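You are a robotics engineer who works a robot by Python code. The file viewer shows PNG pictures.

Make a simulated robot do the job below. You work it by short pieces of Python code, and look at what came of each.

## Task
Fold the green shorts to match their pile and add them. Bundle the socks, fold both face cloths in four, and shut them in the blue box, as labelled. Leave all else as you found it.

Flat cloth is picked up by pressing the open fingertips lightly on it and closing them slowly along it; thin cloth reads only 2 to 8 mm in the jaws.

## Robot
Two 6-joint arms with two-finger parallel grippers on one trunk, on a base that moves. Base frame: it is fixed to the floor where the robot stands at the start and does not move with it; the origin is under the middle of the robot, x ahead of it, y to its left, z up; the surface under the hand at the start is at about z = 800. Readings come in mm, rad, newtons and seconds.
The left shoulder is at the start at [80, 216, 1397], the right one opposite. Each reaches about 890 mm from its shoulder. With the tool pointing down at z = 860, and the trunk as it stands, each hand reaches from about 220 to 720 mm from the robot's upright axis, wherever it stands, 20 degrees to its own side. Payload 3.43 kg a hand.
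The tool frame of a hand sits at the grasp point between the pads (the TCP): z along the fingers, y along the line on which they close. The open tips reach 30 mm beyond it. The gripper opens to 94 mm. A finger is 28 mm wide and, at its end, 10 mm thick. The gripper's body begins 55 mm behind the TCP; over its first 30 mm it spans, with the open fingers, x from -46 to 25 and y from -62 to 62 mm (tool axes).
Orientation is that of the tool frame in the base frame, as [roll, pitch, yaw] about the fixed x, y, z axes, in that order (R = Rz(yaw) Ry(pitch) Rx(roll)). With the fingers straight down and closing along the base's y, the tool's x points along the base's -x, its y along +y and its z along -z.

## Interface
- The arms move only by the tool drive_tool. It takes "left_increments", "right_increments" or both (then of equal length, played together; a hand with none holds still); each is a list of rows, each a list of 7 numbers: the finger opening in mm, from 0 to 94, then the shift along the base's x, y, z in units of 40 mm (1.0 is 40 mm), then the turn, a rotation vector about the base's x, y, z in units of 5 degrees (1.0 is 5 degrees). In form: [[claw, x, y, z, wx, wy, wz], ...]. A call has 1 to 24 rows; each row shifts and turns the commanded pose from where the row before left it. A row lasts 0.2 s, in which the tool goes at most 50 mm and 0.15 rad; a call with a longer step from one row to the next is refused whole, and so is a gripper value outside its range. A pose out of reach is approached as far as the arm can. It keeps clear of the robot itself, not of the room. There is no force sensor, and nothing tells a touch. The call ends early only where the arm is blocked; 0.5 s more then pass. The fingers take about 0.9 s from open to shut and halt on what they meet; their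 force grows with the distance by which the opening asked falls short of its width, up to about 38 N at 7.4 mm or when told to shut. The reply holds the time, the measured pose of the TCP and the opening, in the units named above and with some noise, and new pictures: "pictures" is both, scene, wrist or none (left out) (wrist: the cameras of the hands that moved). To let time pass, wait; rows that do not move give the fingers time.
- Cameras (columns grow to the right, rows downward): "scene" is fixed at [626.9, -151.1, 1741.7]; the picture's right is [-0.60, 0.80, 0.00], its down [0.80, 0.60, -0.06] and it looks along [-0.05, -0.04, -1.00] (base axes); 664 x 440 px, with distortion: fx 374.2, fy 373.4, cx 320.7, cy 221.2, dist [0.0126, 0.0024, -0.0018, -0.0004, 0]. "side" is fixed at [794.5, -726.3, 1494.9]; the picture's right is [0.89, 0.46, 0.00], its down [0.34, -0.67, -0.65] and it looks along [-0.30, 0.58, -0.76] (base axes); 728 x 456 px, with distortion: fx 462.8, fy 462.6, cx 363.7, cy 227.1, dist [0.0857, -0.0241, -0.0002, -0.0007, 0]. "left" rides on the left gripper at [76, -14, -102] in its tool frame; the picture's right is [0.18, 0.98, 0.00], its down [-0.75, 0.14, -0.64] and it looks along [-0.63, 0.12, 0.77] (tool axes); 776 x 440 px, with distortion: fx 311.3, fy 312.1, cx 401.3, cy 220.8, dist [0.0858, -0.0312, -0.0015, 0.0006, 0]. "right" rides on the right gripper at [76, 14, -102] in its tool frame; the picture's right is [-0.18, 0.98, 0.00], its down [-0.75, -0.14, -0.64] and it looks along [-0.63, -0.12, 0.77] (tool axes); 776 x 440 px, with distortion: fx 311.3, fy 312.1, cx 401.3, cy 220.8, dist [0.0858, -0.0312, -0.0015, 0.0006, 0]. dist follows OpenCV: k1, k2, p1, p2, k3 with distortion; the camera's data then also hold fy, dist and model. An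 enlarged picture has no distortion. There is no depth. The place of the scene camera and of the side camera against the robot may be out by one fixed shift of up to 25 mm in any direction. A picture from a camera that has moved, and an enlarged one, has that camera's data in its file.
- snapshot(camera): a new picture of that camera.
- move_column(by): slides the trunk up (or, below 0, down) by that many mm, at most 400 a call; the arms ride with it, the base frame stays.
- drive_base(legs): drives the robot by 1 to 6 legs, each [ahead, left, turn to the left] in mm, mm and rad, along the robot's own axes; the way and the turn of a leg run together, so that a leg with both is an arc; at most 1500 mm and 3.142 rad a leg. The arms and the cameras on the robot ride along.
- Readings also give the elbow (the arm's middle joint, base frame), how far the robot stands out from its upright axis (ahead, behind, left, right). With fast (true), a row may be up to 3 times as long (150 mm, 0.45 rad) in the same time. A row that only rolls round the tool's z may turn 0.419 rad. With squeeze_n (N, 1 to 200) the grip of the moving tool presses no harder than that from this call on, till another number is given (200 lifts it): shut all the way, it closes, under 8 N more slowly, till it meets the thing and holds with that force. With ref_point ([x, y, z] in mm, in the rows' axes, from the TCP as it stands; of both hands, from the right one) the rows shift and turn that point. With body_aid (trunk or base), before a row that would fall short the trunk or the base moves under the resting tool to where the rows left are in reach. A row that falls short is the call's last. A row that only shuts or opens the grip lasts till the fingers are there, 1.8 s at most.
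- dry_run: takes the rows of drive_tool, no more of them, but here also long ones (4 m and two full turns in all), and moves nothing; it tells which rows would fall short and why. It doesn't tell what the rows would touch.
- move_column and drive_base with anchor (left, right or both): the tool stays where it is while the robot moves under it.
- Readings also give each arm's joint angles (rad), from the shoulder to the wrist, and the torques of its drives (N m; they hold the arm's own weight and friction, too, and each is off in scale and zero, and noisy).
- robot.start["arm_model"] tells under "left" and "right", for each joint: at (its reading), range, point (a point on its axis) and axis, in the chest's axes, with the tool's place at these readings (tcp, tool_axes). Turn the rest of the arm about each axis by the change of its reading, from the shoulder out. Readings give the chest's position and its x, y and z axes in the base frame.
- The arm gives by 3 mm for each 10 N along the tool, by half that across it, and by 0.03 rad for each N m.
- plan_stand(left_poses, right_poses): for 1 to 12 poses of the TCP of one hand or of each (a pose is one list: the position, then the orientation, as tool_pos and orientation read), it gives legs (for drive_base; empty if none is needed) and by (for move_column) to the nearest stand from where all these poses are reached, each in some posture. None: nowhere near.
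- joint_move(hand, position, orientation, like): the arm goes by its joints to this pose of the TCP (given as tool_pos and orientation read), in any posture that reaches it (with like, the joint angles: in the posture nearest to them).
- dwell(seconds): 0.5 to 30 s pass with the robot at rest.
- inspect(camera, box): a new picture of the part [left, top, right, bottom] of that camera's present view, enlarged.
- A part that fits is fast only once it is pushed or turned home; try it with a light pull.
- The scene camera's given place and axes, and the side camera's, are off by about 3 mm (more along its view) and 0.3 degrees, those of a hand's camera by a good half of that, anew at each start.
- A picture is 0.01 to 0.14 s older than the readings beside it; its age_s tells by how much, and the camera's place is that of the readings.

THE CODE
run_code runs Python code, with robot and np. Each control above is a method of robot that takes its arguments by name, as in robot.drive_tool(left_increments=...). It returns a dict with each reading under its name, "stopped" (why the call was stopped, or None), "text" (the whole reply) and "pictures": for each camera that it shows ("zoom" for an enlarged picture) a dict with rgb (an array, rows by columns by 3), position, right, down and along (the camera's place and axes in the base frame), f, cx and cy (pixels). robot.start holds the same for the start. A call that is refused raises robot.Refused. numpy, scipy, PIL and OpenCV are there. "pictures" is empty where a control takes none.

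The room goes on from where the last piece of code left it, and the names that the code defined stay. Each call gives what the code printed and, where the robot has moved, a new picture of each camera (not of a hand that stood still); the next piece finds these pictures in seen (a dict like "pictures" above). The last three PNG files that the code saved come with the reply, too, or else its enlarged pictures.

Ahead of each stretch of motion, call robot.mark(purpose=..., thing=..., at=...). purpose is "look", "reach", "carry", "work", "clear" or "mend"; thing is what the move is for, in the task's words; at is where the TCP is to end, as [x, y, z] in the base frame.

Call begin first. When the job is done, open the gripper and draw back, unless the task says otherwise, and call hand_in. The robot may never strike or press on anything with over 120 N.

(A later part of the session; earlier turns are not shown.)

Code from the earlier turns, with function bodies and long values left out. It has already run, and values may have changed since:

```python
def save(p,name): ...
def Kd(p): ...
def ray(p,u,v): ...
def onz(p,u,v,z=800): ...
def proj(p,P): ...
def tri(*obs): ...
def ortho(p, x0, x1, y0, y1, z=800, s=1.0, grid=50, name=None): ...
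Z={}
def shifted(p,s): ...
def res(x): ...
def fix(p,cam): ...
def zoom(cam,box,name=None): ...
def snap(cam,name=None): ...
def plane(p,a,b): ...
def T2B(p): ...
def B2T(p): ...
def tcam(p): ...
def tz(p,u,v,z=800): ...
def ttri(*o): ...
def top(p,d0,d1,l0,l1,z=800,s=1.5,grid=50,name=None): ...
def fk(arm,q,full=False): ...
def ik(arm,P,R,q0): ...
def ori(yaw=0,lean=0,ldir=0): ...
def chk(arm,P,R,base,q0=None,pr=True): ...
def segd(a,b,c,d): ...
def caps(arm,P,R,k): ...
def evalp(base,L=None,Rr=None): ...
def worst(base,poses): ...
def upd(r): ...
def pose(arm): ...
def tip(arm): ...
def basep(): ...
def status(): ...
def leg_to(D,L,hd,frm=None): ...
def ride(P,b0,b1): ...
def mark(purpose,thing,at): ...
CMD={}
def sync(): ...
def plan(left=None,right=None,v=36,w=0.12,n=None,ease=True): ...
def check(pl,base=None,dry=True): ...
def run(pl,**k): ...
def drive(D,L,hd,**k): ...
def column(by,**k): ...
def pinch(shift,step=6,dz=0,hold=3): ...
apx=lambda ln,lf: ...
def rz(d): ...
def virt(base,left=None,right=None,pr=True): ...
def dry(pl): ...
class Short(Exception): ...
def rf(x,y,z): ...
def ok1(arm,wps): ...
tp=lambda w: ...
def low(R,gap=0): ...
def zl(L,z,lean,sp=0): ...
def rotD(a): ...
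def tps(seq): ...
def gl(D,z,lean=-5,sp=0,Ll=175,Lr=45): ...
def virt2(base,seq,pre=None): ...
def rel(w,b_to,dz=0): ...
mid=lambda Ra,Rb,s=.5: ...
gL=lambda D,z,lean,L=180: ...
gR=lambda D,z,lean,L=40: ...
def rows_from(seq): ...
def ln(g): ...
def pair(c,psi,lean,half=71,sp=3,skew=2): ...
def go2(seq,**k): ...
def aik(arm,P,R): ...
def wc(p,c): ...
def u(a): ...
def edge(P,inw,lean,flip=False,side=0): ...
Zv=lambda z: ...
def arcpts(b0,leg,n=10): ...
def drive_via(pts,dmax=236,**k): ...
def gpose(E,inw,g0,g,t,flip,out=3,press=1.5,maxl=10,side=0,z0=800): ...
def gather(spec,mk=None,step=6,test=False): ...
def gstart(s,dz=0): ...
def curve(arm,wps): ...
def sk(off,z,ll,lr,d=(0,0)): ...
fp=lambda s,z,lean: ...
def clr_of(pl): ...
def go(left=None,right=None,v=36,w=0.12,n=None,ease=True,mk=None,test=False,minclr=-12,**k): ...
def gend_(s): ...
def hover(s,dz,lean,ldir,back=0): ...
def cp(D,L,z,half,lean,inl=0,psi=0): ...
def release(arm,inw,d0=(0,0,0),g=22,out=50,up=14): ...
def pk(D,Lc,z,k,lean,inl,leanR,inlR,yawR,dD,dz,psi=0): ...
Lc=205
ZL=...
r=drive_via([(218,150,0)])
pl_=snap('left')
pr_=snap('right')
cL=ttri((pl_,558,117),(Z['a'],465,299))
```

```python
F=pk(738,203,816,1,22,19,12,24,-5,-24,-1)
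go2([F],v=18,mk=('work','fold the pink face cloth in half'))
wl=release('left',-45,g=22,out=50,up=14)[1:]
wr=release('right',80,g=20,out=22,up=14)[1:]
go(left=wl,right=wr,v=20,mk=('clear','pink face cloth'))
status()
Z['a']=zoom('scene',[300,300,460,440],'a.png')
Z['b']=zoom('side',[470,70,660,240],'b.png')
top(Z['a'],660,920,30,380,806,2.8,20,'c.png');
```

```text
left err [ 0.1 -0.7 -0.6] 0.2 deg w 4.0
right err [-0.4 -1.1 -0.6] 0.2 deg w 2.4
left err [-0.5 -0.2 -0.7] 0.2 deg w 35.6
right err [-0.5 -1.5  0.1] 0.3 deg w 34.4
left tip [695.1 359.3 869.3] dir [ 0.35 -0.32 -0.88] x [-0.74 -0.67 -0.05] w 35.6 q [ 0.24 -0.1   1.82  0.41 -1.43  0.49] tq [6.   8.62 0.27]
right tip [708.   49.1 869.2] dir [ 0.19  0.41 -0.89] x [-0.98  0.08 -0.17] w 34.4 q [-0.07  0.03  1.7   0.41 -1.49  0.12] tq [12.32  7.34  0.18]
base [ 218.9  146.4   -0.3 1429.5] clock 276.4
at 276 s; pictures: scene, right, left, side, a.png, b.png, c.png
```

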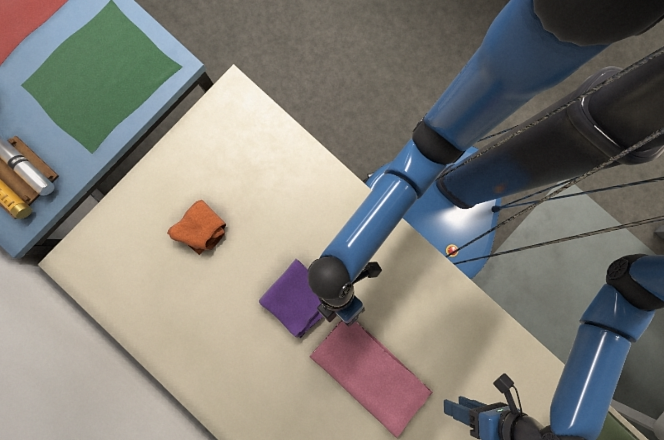

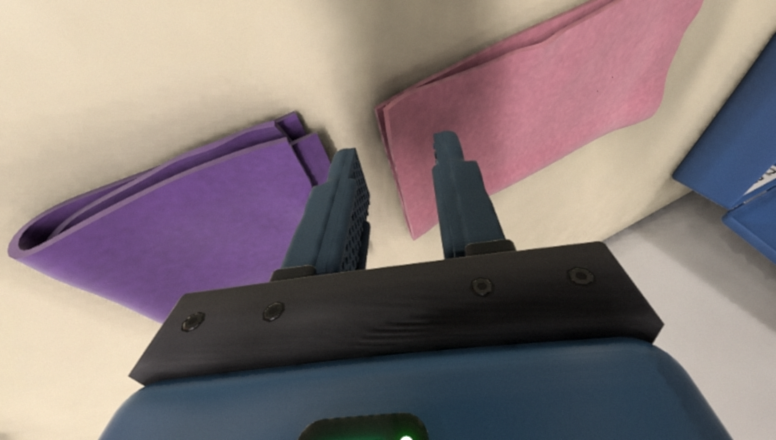

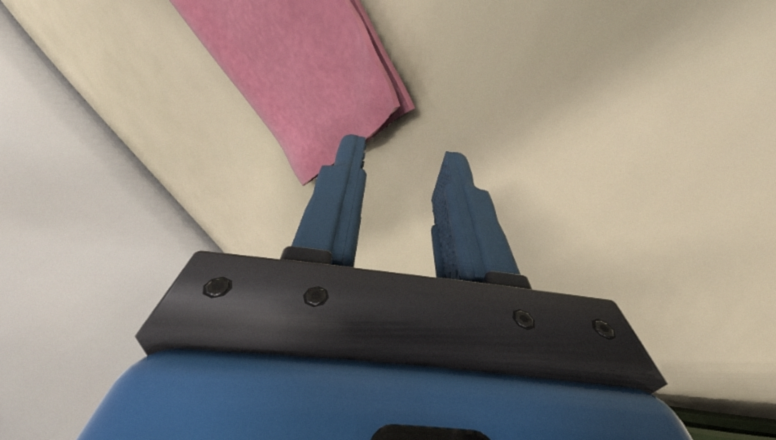

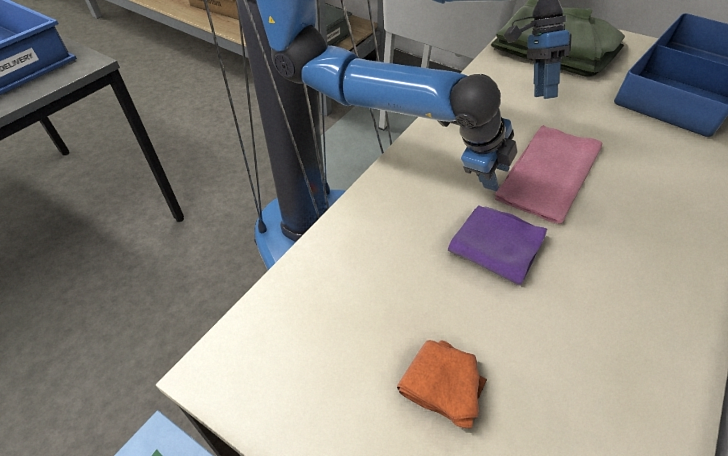

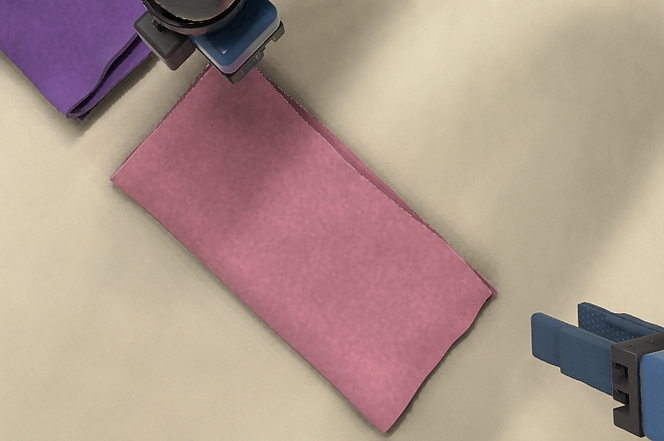

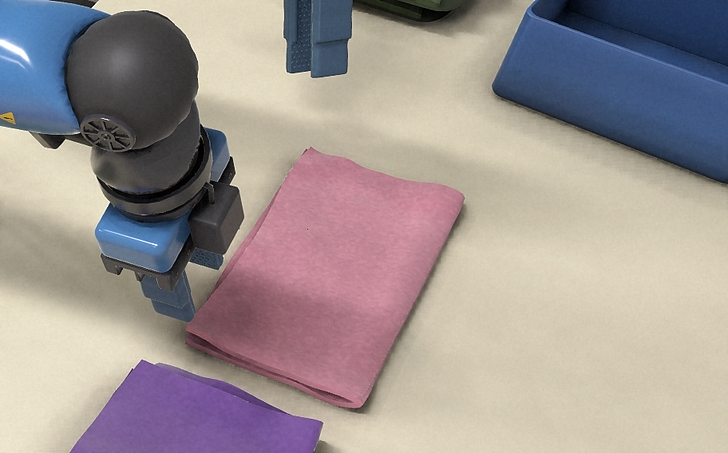

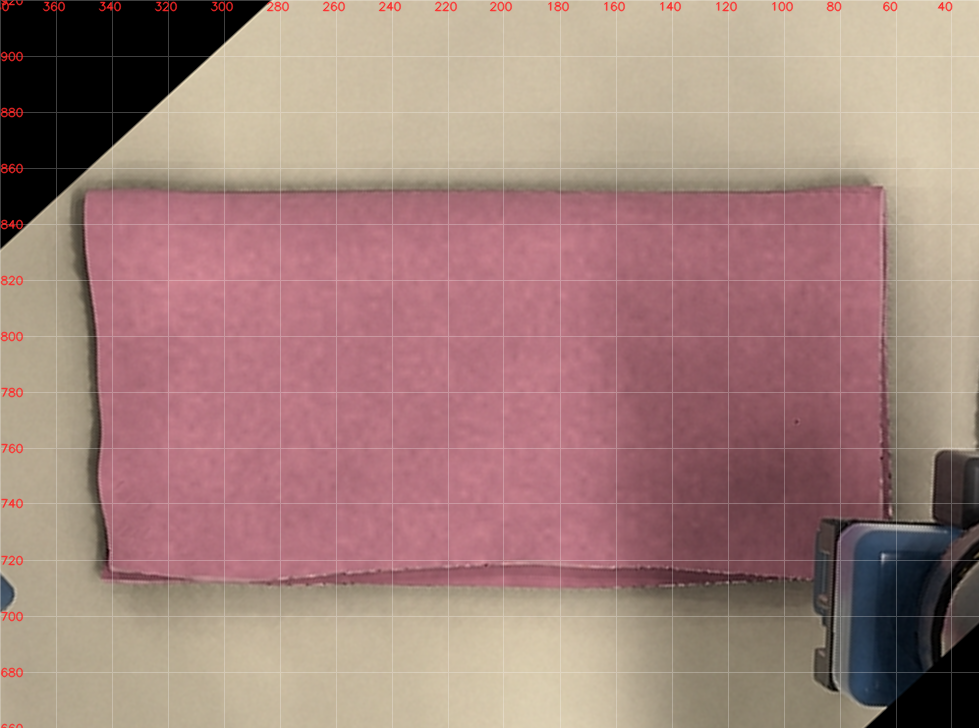

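```python
import linecache
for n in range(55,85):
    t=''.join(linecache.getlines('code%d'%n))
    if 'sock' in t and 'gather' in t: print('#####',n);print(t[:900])
Z['so_s']=zoom('scene',[155,185,240,265],'a.png')
Z['so_d']=zoom('side',[380,325,510,440],'b.png')
top(Z['so_s'],720,900,-430,-270,822,4.5,10,'c.png');
```

```text
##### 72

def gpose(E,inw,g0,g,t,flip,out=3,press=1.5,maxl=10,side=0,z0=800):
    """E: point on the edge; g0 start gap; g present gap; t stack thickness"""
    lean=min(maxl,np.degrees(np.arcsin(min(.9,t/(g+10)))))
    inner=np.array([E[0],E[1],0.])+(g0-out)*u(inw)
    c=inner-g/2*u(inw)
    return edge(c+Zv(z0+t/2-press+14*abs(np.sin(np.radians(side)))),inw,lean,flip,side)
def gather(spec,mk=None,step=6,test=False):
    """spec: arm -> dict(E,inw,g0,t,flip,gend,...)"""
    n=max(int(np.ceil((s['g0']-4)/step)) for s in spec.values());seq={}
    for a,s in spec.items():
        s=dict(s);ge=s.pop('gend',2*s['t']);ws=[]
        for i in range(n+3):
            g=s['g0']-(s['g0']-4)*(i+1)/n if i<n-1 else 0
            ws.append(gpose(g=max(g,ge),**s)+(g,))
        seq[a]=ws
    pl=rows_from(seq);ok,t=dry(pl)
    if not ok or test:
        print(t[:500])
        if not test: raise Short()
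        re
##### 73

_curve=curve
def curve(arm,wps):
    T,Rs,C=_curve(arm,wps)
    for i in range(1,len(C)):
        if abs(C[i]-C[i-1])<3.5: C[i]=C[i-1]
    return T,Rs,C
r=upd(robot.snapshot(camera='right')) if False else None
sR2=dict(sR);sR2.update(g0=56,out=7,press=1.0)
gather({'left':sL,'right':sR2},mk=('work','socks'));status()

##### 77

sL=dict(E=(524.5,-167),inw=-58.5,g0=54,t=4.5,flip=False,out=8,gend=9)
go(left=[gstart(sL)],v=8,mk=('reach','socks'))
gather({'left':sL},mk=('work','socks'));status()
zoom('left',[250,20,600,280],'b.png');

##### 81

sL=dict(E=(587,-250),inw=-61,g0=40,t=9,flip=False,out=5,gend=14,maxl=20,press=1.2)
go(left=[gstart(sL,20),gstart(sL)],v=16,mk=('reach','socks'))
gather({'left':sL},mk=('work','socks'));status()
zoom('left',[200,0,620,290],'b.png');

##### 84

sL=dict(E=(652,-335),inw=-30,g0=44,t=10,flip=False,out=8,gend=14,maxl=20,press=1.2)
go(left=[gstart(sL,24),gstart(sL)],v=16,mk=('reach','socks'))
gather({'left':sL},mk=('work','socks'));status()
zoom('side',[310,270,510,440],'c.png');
at 276 s; pictures: a.png, b.png, c.png
```

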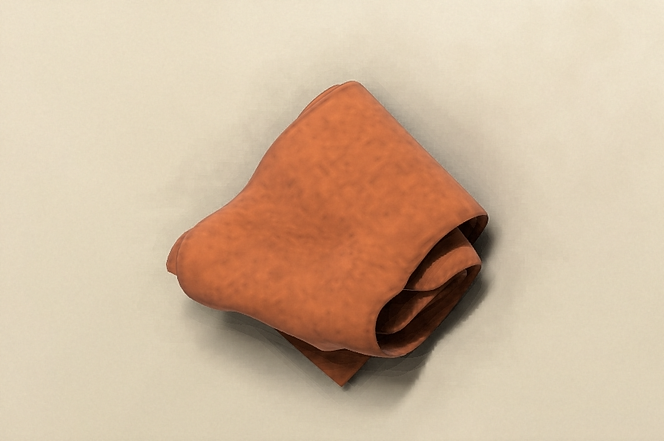

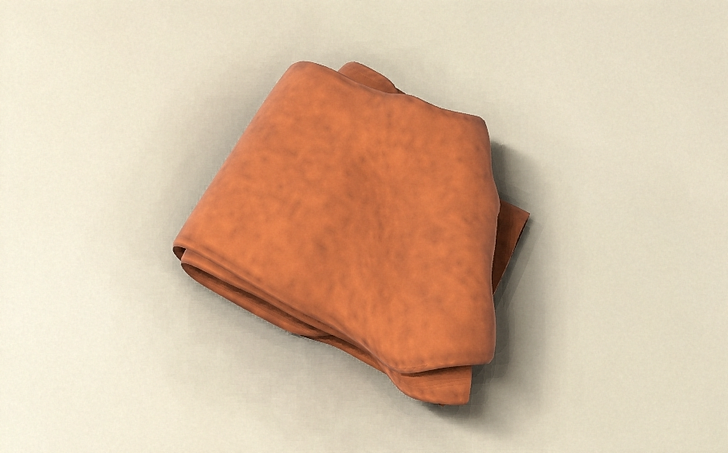

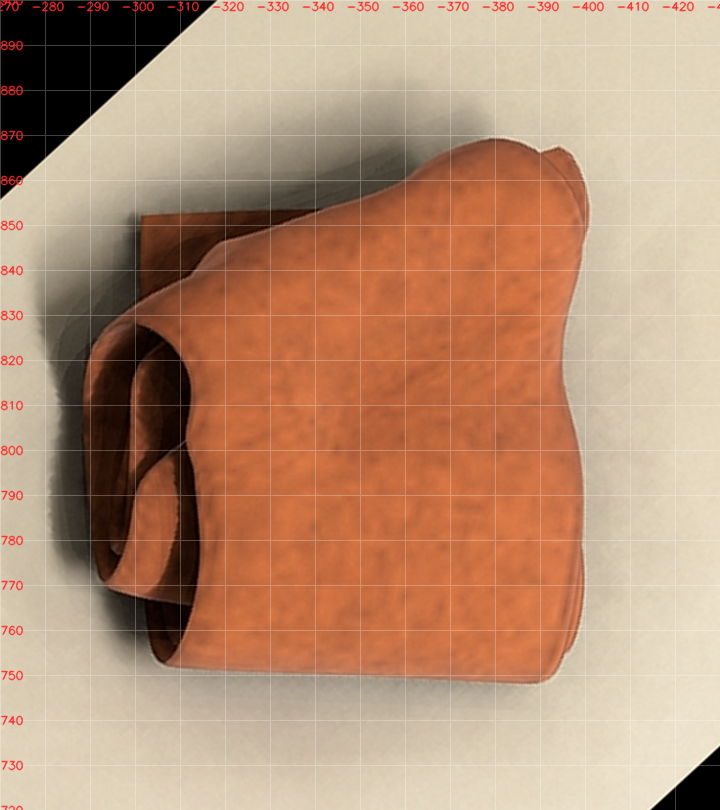

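```python
sp=dict(E=(780,62),inw=90,g0=42,t=7.6,flip=True,out=6,gend=12,maxl=12,press=1.5)
sS=dict(E=(747,-346),inw=0,g0=72,t=18,flip=False,out=6,gend=30,maxl=24,press=1.5)
B2=(219,146.4,-0.3,1365);dz=basep()[3]-B2[3]
hl=gstart(sp,32);hr=hover(sS,62,10,0,back=6)
W=[(np.array([780,104,840.]),ori(0,14,90),0),(np.array([780,144,883.]),ori(0,8,90),0),(np.array([780,204,898.]),ori(0,6,-90),0),(np.array([780,259,878.]),ori(0,22,-90),0),(np.array([780,289,848.]),ori(0,32,-90),0)]
print(worst(B2,tps([(w,hr) for w in [hl,gstart(sp)]+W])),worst(B2,tps([(hl,gstart(sS))])))
virt(B2,[hl,gstart(sp)]+W,[hr]*6+[gstart(sS)])
up=lambda w,d:(w[0]+Zv(d),)+tuple(w[1:])
Lw=[(np.array([745,220,900.]),mid(CMD['left'][1],hl[1],.55),42),up(hl,dz)]
Rw=[(np.array([735,-190,920.]),mid(CMD['right'][1],hr[1],.55),60),up(hr,dz)]
go(left=Lw,right=Rw,test=True)
```

```text
(np.float64(19.776379771461734), {'lreach': 19, 'lq6': 20, 'laz': 65, 'lelb': 159, 'rreach': 135, 'rq6': 97, 'raz': 249, 'relb': 156, 'clr': 235}) (np.float64(35.09627509416703), {'lreach': 35, 'lq6': 74, 'laz': 65, 'lelb': 229, 'rreach': 78, 'rq6': 112, 'raz': 259, 'relb': 174, 'clr': 225})
(219, 146.4, -0.3, 1365) every row is in reach
{'lreach': 34, 'lq6': 58, 'laz': 65, 'lelb': 194, 'rreach': 135, 'rq6': 51, 'raz': 167, 'relb': 196, 'clr': 235} every row is in reach
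at 276 s; pictures: scene, side
```

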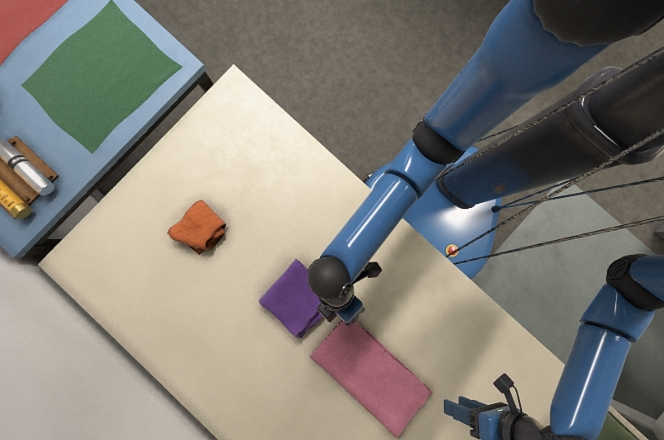

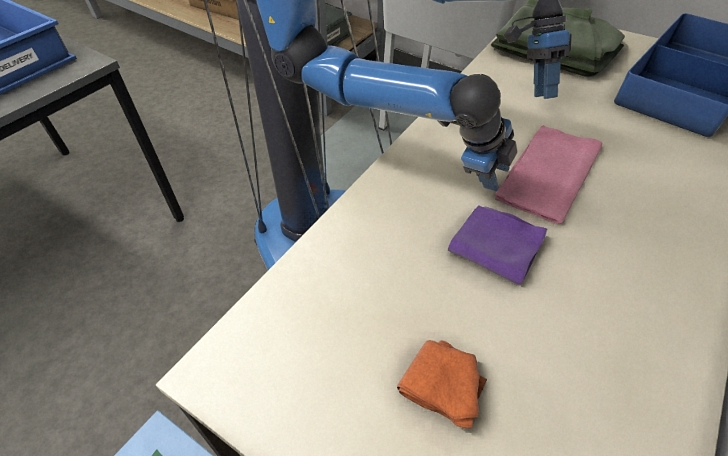

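```python
go(left=Lw,right=Rw,w=.14,mk=('reach','pink face cloth, right end of the strip','left'))
r=column(-dz);print(r['stopped'])
status()
pl_=snap('left');top(pl_,690,870,0,170,806,4,10,'a.png');
```

```text
left err [-0.9 -0.7 -0.5] 0.1 deg w 41.6
right err [-0.2 -0.4 -0.3] 0.2 deg w 71.6
None
left tip [779.4  76.3 833.5] dir [ 0.    0.14 -0.99] x [-1.  0.  0.] w 41.6 q [-0.58  0.69  0.86 -0.12 -1.63  0.58] tq [17.13  8.13 -0.13]
right tip [ 771.4 -346.4  869.6] dir [ 0.39 -0.   -0.92] x [-0. -1.  0.] w 71.6 q [ 0.62  0.34  1.5   0.23 -1.52 -2.17] tq [16.76  7.63  0.46]
base [ 218.9  146.3   -0.3 1365.3] clock 282.2
at 282 s; pictures: scene, right, left, side, a.png
```

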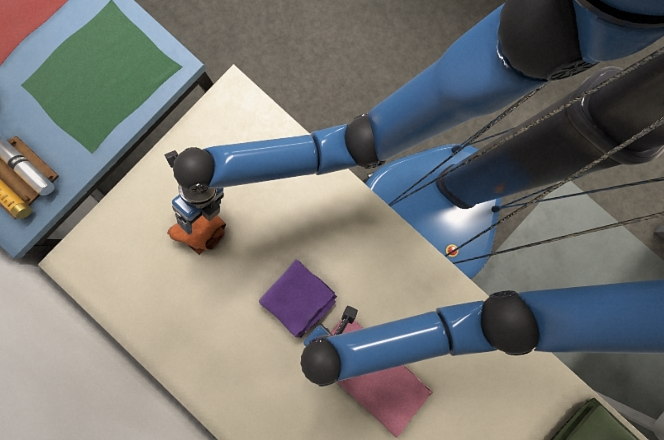

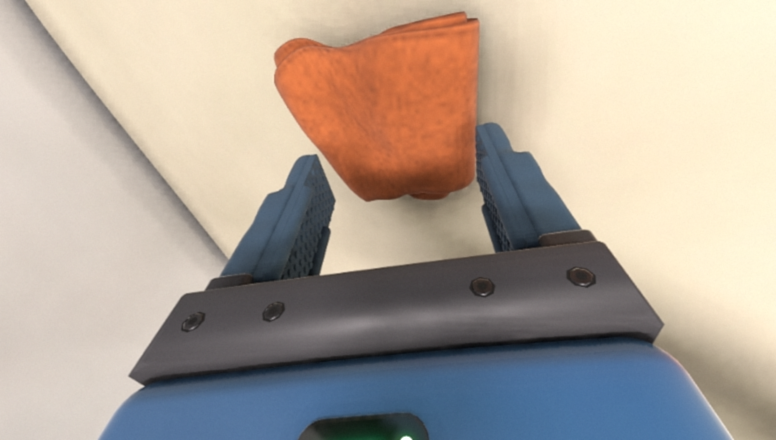

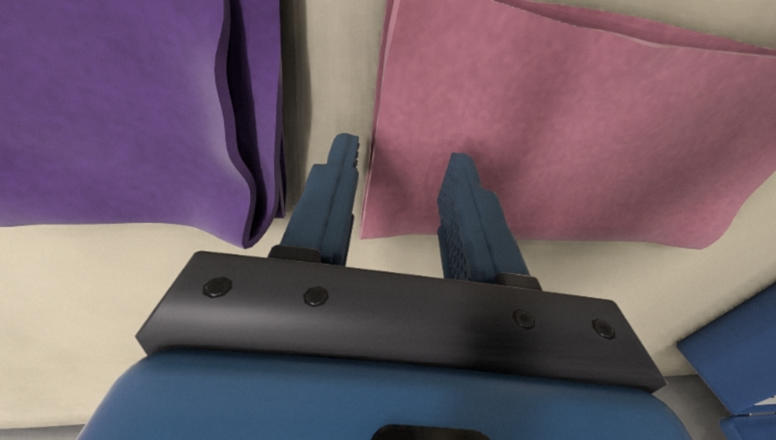

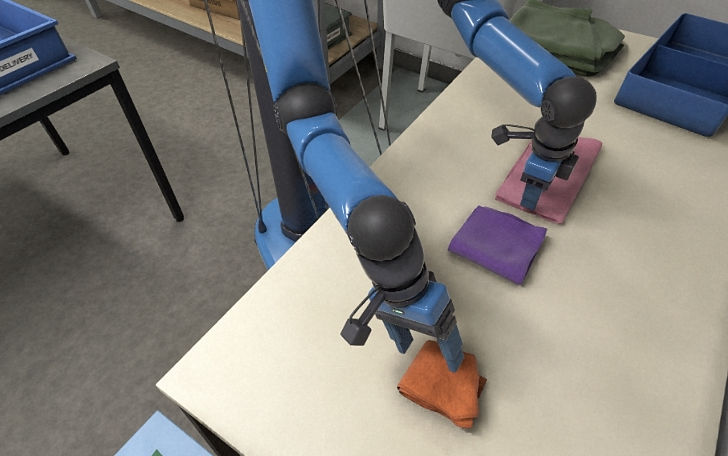

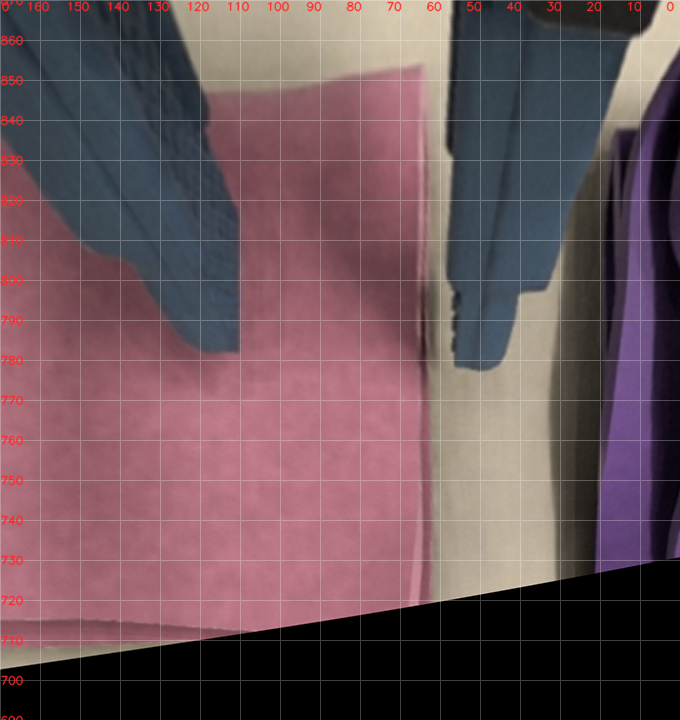

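```python
sp.update(E=(780,62.5),press=0.8)
go(left=[gstart(sp)],v=16,mk=('reach','pink face cloth, right end of the strip'))
gather({'left':sp},mk=('work','pinch the pink face cloth'))
status()
zoom('left',[280,40,520,240],'c.png');
```

```text
left err [-0.1 -0.1  1.4] 0.1 deg w 41.6
left err [-0.4 -0.4  2.7] 0.5 deg w 8.4
left tip [779.6  92.4 805.7] dir [-0.    0.22 -0.98] x [-1. -0. -0.] w 8.4 q [-0.58  0.73  0.69 -0.18 -1.54  0.61] tq [14.12  6.34 -0.1 ]
right tip [ 770.7 -346.4  869.3] dir [ 0.39 -0.   -0.92] x [-0. -1.  0.] w 71.6 q [ 0.62  0.34  1.5   0.23 -1.52 -2.17] tq [17.77  8.22  0.4 ]
base [ 218.3  146.3   -0.3 1365.3] clock 285.5
at 286 s; pictures: scene, left, side, c.png
```

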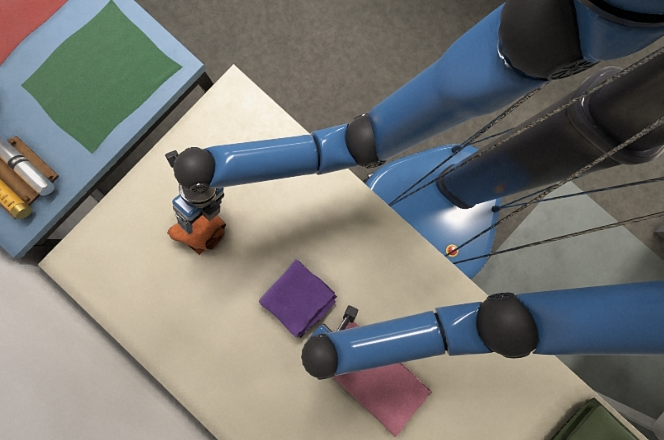

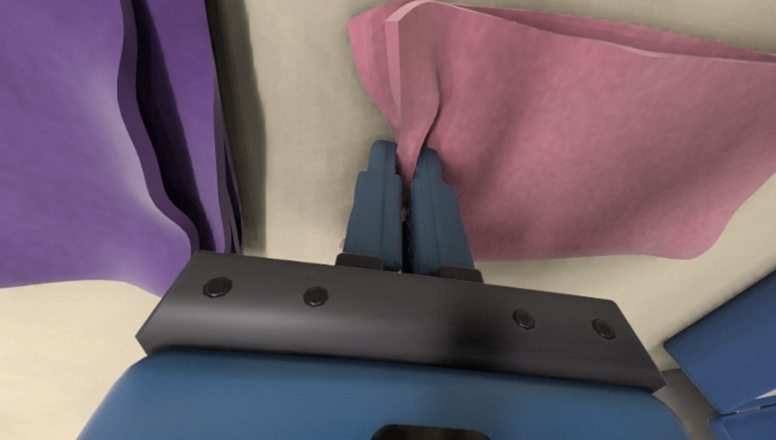

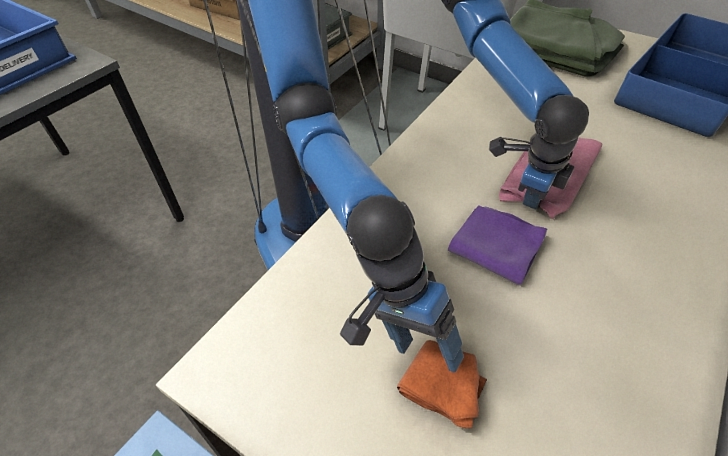

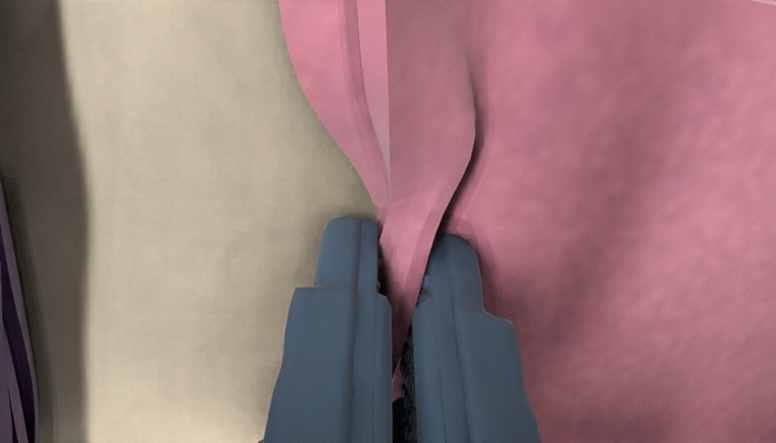

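```python
go(left=[(np.array([780,106,845.]),ori(0,14,90),0)],v=22,mk=('work','fold the pink face cloth in four'))
status()
Z['a']=zoom('side',[480,140,620,240],'a.png')
Z['b']=zoom('left',[280,0,520,220],'b.png')
```

```text
left err [-0.4  0.6 -0.3] 0.3 deg w 8.0
left tip [779.5 106.6 844.7] dir [-0.    0.24 -0.97] x [-1. -0.  0.] w 8.0 q [-0.57  0.67  0.92 -0.2  -1.72  0.56] tq [16.35  8.25 -0.28]
right tip [ 771.1 -346.4  869.2] dir [ 0.39 -0.   -0.92] x [-0. -1.  0.] w 71.6 q [ 0.62  0.34  1.5   0.23 -1.52 -2.17] tq [17.3   7.87  0.44]
base [ 218.9  146.3   -0.3 1365.3] clock 286.7
at 287 s; pictures: scene, left, side, a.png, b.png
```

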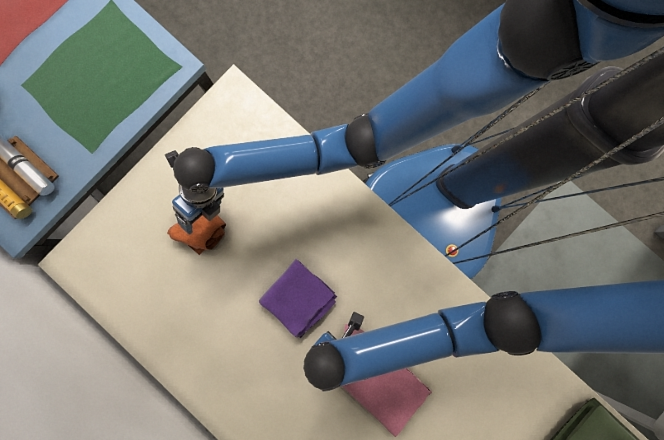

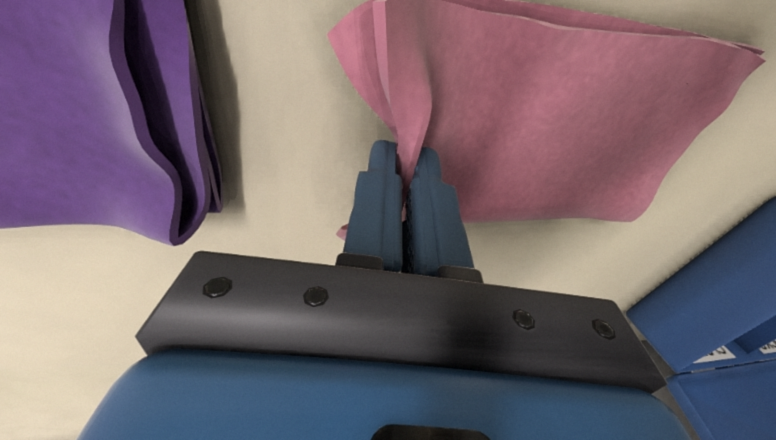

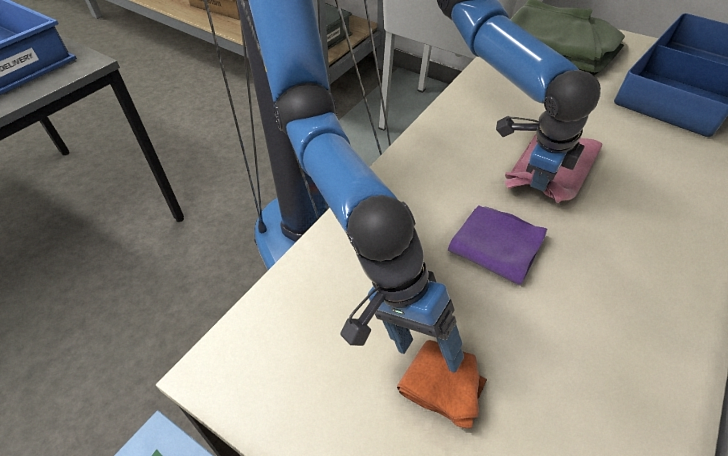

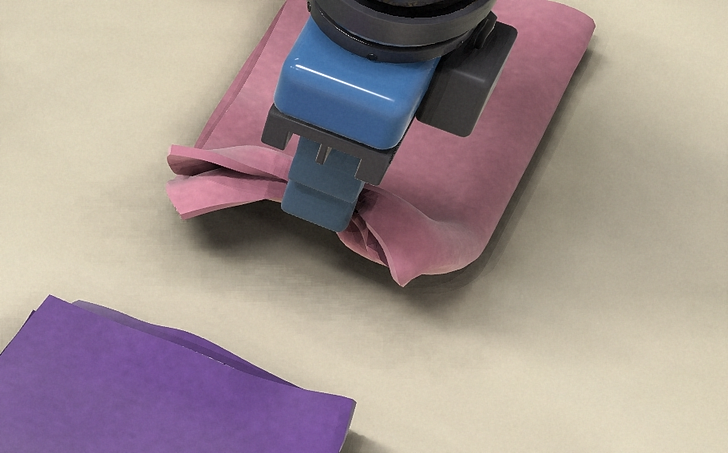

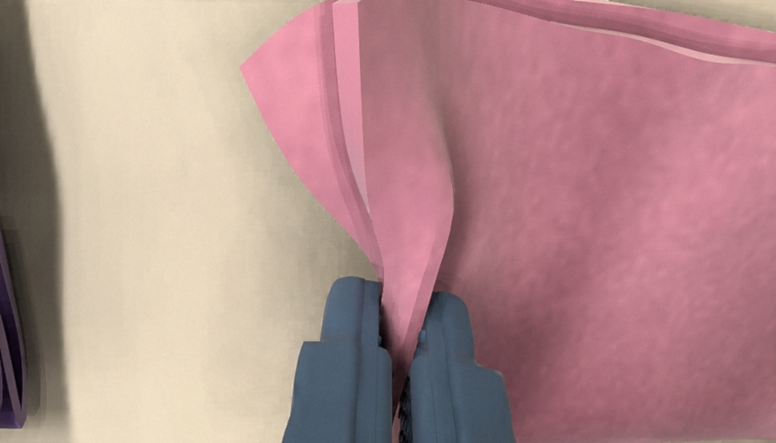

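```python
go(left=W[1:],v=26,mk=('work','fold the pink face cloth in four'))
status()
Z['a']=zoom('scene',[335,335,465,440],'a.png')
Z['b']=zoom('side',[490,80,650,220],'b.png')
pl_=snap('left');top(pl_,680,880,170,380,804,3.5,20,'c.png');
```

```text
left err [-0.4 -0.  -0. ] 0.2 deg w 7.2
left tip [779.7 289.  848. ] dir [ 0.   -0.53 -0.85] x [-1.  0. -0.] w 7.2 q [ 0.11  0.36  1.35  0.56 -1.74 -0.02] tq [12.53  8.9  -0.07]
right tip [ 771.2 -346.5  869. ] dir [ 0.39 -0.   -0.92] x [-0. -1.  0.] w 71.6 q [ 0.62  0.34  1.5   0.23 -1.52 -2.17] tq [17.21  7.74  0.31]
base [ 219.   146.2   -0.3 1365.3] clock 289.4
at 289 s; pictures: scene, left, side, a.png, b.png, c.png
```

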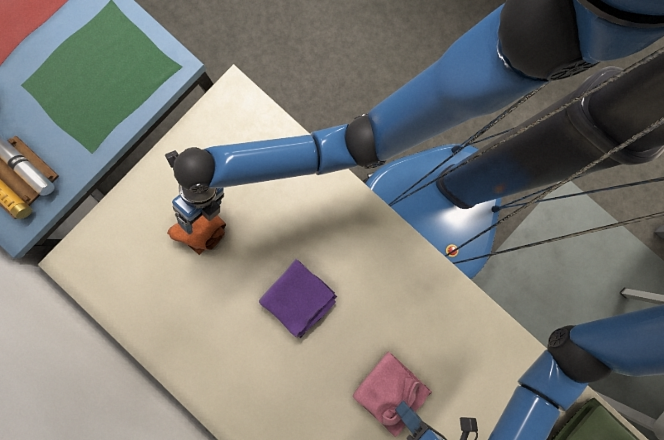

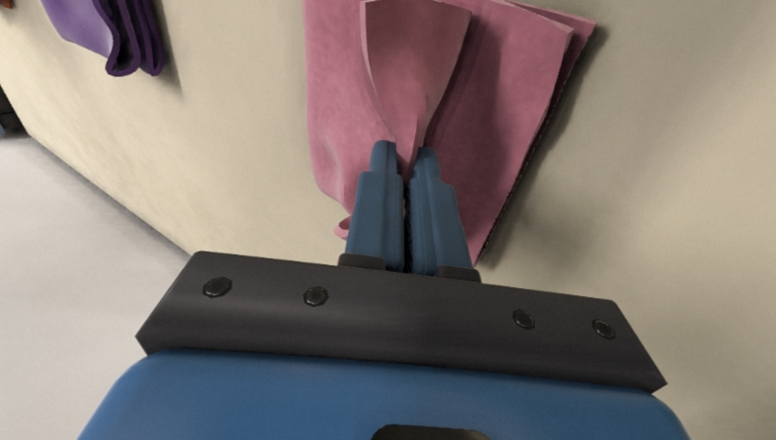

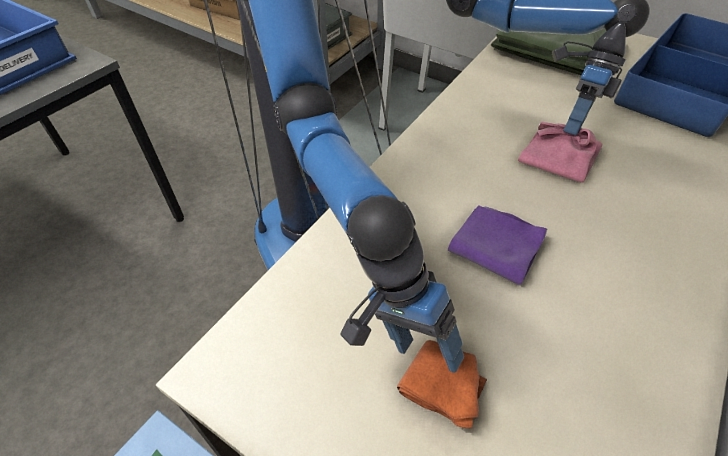

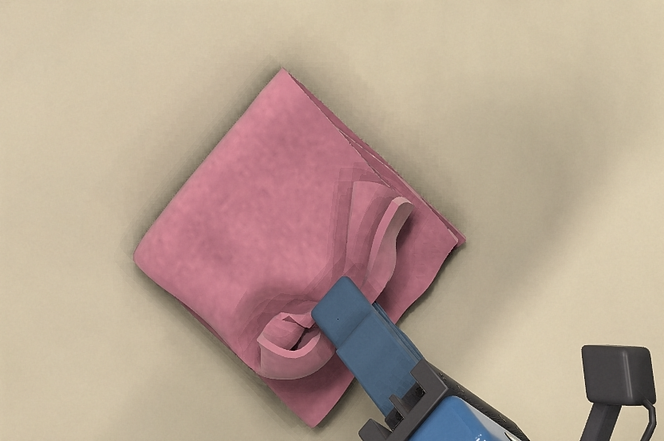

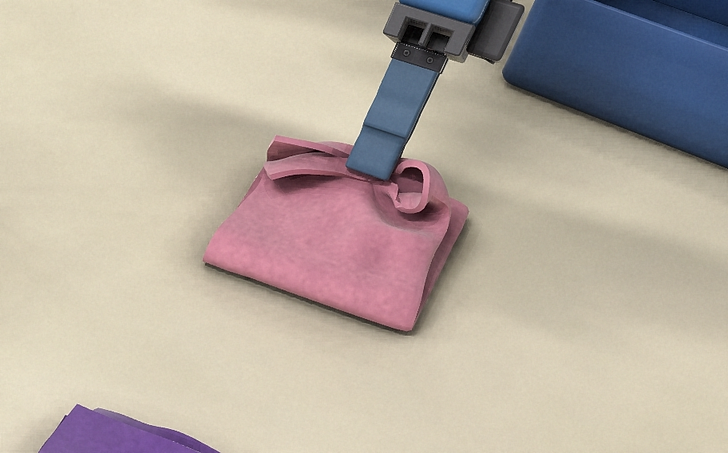

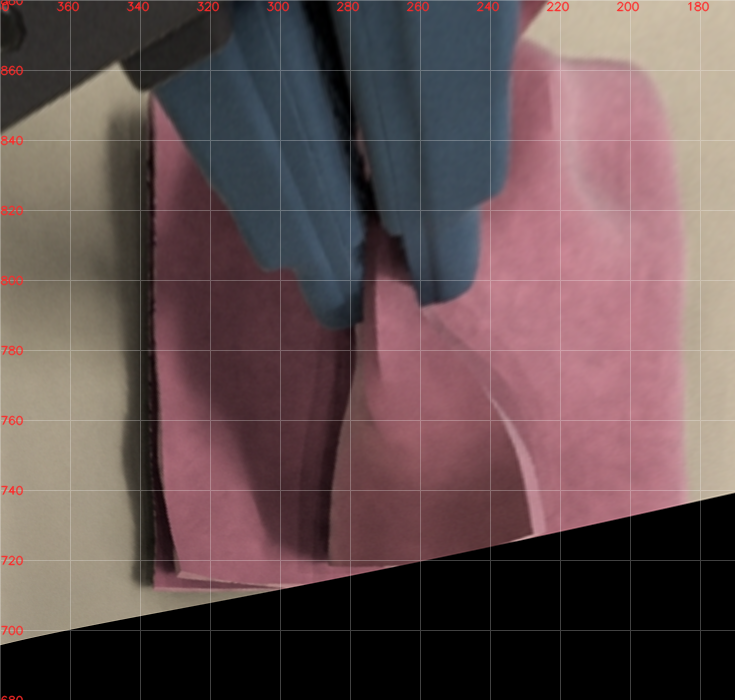

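```python
print(ttri((Z['a'],283,68),(Z['b'],204,262)))
go(left=[(np.array([780,300,821.]),ori(0,30,-90),0)],v=16,mk=('work','fold the pink face cloth in four'))
Rr_=ori(0,16,-90)
W2=[(np.array([780,303,822.]),ori(0,22,-90),26),(np.array([780,326,822.]),Rr_,26),(np.array([780,358,823.]),Rr_,26),(np.array([780,366,865.]),ori(0,10,-90),36)]
go(left=W2,v=18,mk=('clear','pink face cloth'))
status()
Z['a']=zoom('scene',[335,335,465,440],'a.png')
Z['b']=zoom('side',[490,90,640,210],'b.png')
top(Z['a'],680,880,170,380,812,3.5,20,'c.png');
```

```text
(array([714.1, 201.2, 798.3]), [1.3, 1.3])
left err [-0.2  0.8  0.8] 0.2 deg w 7.2
left err [0.3 0.3 0.6] 0.2 deg w 35.6
left tip [780.2 366.2 865.6] dir [-0.   -0.18 -0.98] x [-1.  0.  0.] w 35.6 q [ 0.1   0.38  1.48  0.18 -1.87 -0.04] tq [12.61  8.48 -0.22]
right tip [ 771.2 -346.4  869. ] dir [ 0.39 -0.   -0.92] x [-0. -1.  0.] w 71.6 q [ 0.62  0.34  1.5   0.23 -1.52 -2.17] tq [17.2   7.16  0.38]
base [ 219.1  146.3   -0.3 1365.2] clock 292.8
at 293 s; pictures: scene, left, side, a.png, b.png, c.png
```

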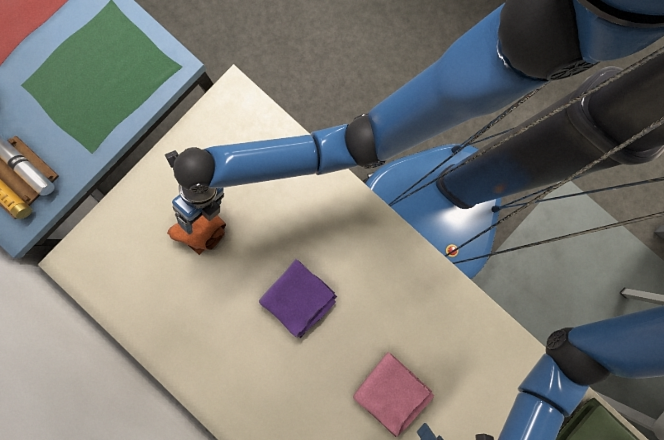

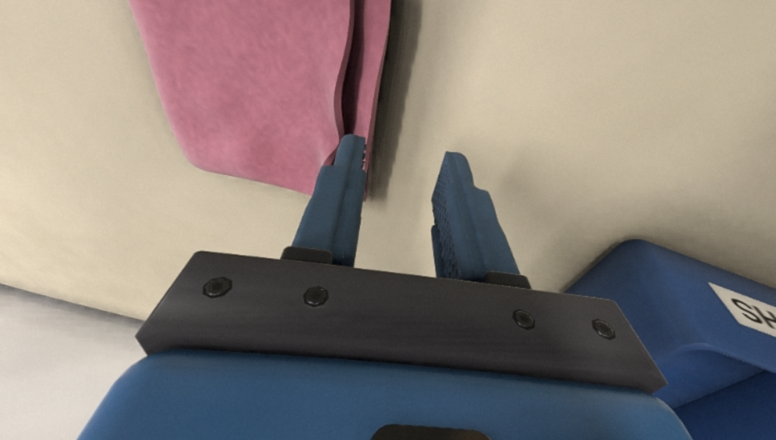

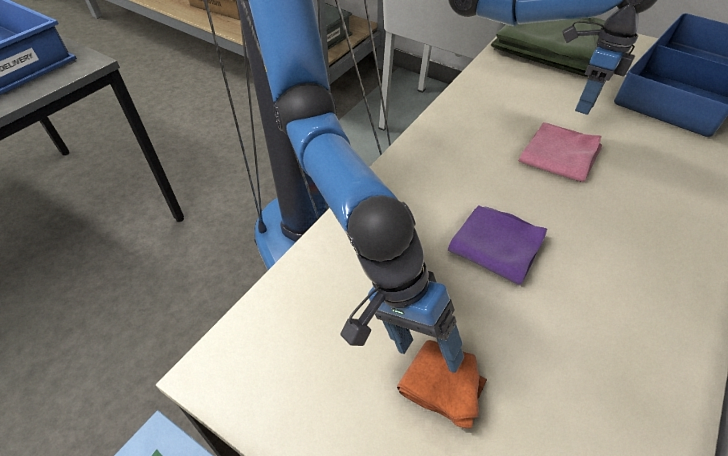

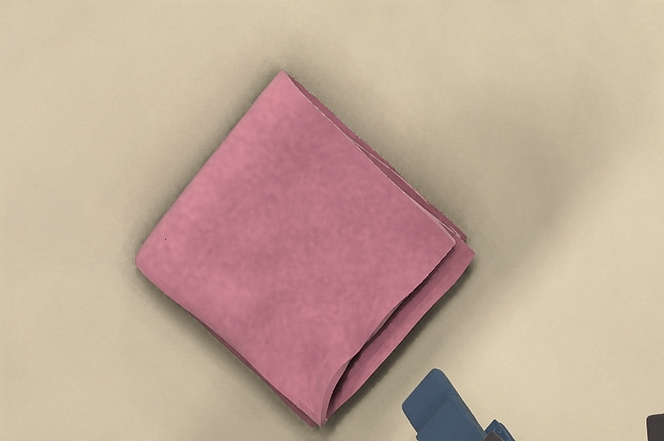

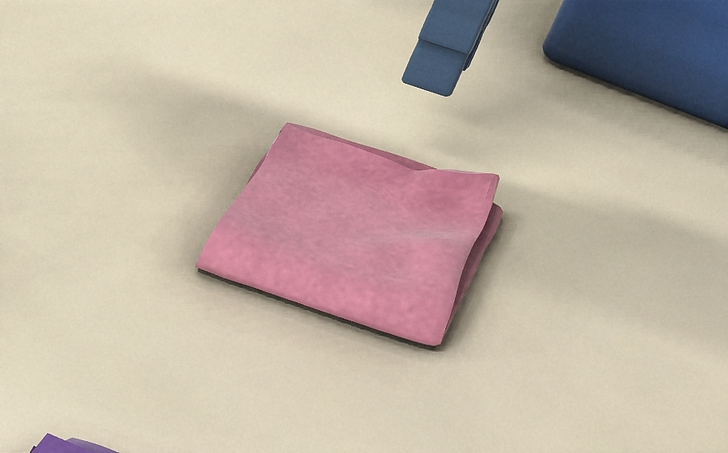

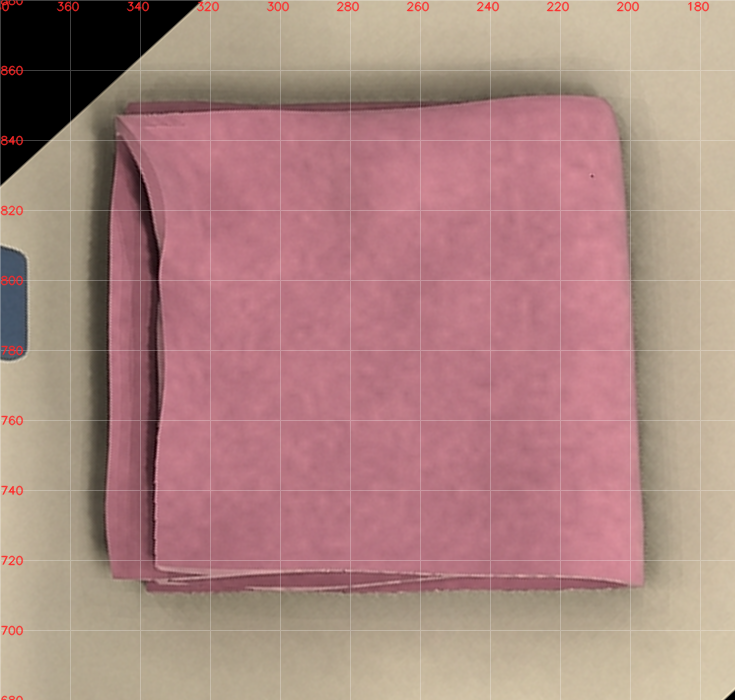

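```python
Z['bx_d']=zoom('side',[600,0,728,145],'a.png')
Z['bx_l']=zoom('left',[540,220,776,440],'b.png')
print([k for k in Z])
for k in Z:
    if k.startswith('lid') or k.startswith('box'): print(k,B2T(Z[k]['position']).round())
save(Z['lid1'],'c.png')
```

```text
['sc1', 'si1', 'si2', 'b1', 'b2', 'b3', 'p1', 'p2', 'p3', 'c1', 'c2', 'c3', 'bx', 'wl', 'lf', 'lp', 'l2', 'cb', 'cs', 'l3', 'r3', 'w1', 'w2', 'w3', 'h1', 'h2', 'h3', 'h4', 'h5', 'h6', 'h7', 'h8', 's1', 's2', 'pu1', 'pu2', 'pu3', 'pk1', 'pk2', 'lid1', 'q1', 'q2', 'pu_s', 'pu_d', 'pk_s', 'pk_d', 'pk_l1', 'pk_r1', 'a', 'b', 'c', 'pk_r2', 'pk_s2', 'k_s', 'k_d', 'k_r', 'so_s', 'so_d', 'bx_d', 'bx_l']
lid1 [ 660. -287. 1207.]
at 293 s; pictures: a.png, b.png, c.png
```

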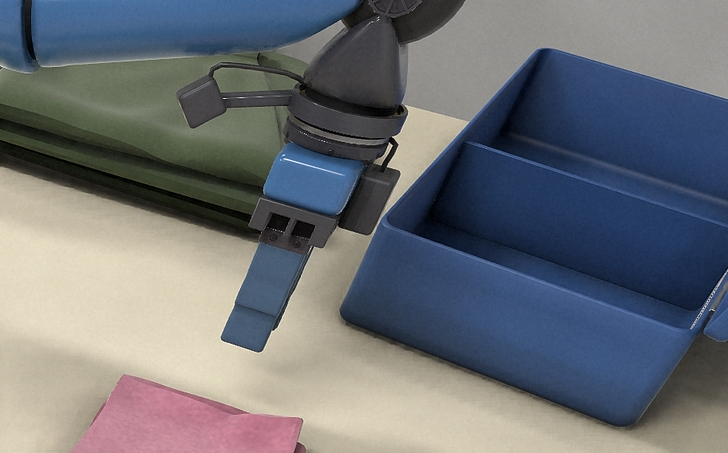

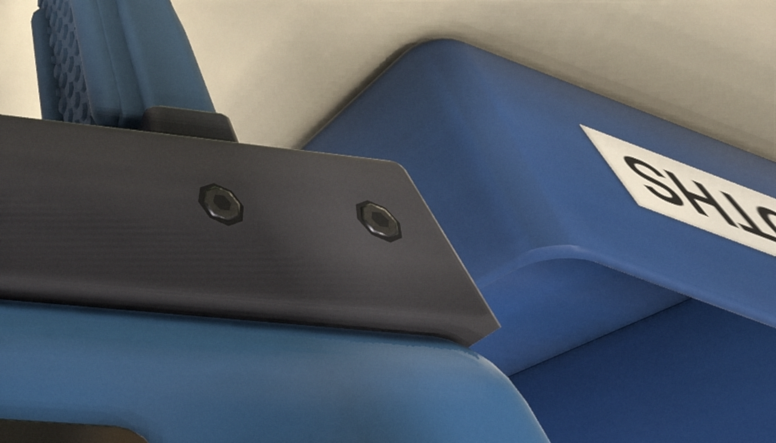

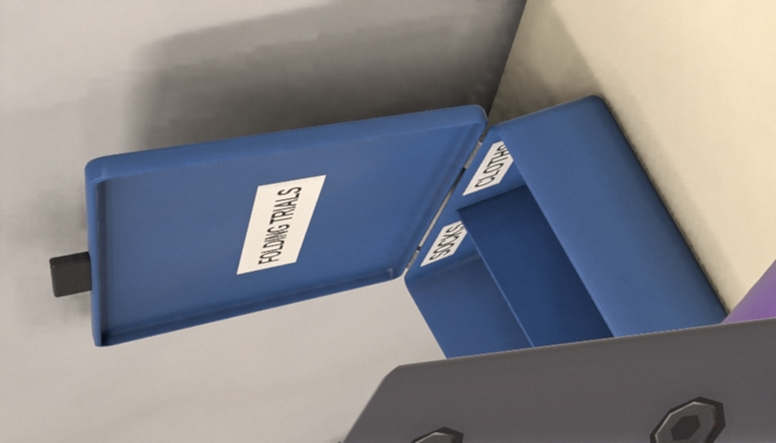

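```python
d=Z['bx_d'];l=Z['bx_l'];q=Z['lid1']
print('rim FR',ttri((d,385,221),(l,560,247)))
print('bot FR',tz(d,343,318,802),tz(l,445,39,802))
print('bot RR',tz(d,630,426,802),tz(q,597,96,802))
for z in(880,885,890):
    print(z,'FR',tz(d,385,221,z),'FL',tz(d,541,49,z),'RR',tz(d,693,332,z),'div F',tz(d,466,143,z-5))
print('rim RR',ttri((d,693,332),(q,497,126)))
```

```text
rim FR (array([833.2, 540.1, 878.5]), [2.5, 2.5])
bot FR [836.3 529.5 802. ] [825.4 533.4 802. ]
bot RR [1047.3  504.9  802. ] [1039.   508.3  802. ]
880 FR [833.7 542.6 880. ] FL [883.1 906.7 880. ] RR [1047.6  511.4  880. ] div F [861.3 709.8 875. ]
885 FR [833.9 532.8 885. ] FL [882.9 894.  885. ] RR [1046.1  501.9  885. ] div F [861.3 698.8 880. ]
890 FR [834.1 523.1 890. ] FL [882.7 881.3 890. ] RR [1044.5  492.4  890. ] div F [861.3 687.8 885. ]
rim RR (array([1050. ,  527.6,  872.1]), [0.6, 0.6])
at 293 s; pictures: none, as the robot has not moved
```

```python
pr_=snap('right');top(pr_,720,890,-420,-270,815,4.5,10,'b.png')
Z['so_r']=zoom('right',[260,0,500,215],'c.png')
print(ttri((pr_,478,19),(Z['so_d'],174,246)))
sP=dict(E=(780,198),inw=93.5,g0=48,t=15,flip=True,out=6,gend=18,maxl=22,press=1.0)
h=gstart(sP,38)
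go(left=[(np.array([780,290,872.]),mid(CMD['left'][1],h[1],.5),48),h],v=30,mk=('reach','pink face cloth, folded edge'))
pl_=snap('left');top(pl_,690,870,150,320,810,4,10,'a.png');
```

```text
(array([ 748.2, -391.7,  800.7]), [1.1, 1.1])
left err [-0.1  0.2  0.5] 0.1 deg w 47.6
at 295 s; pictures: scene, left, side, b.png, c.png, a.png
```

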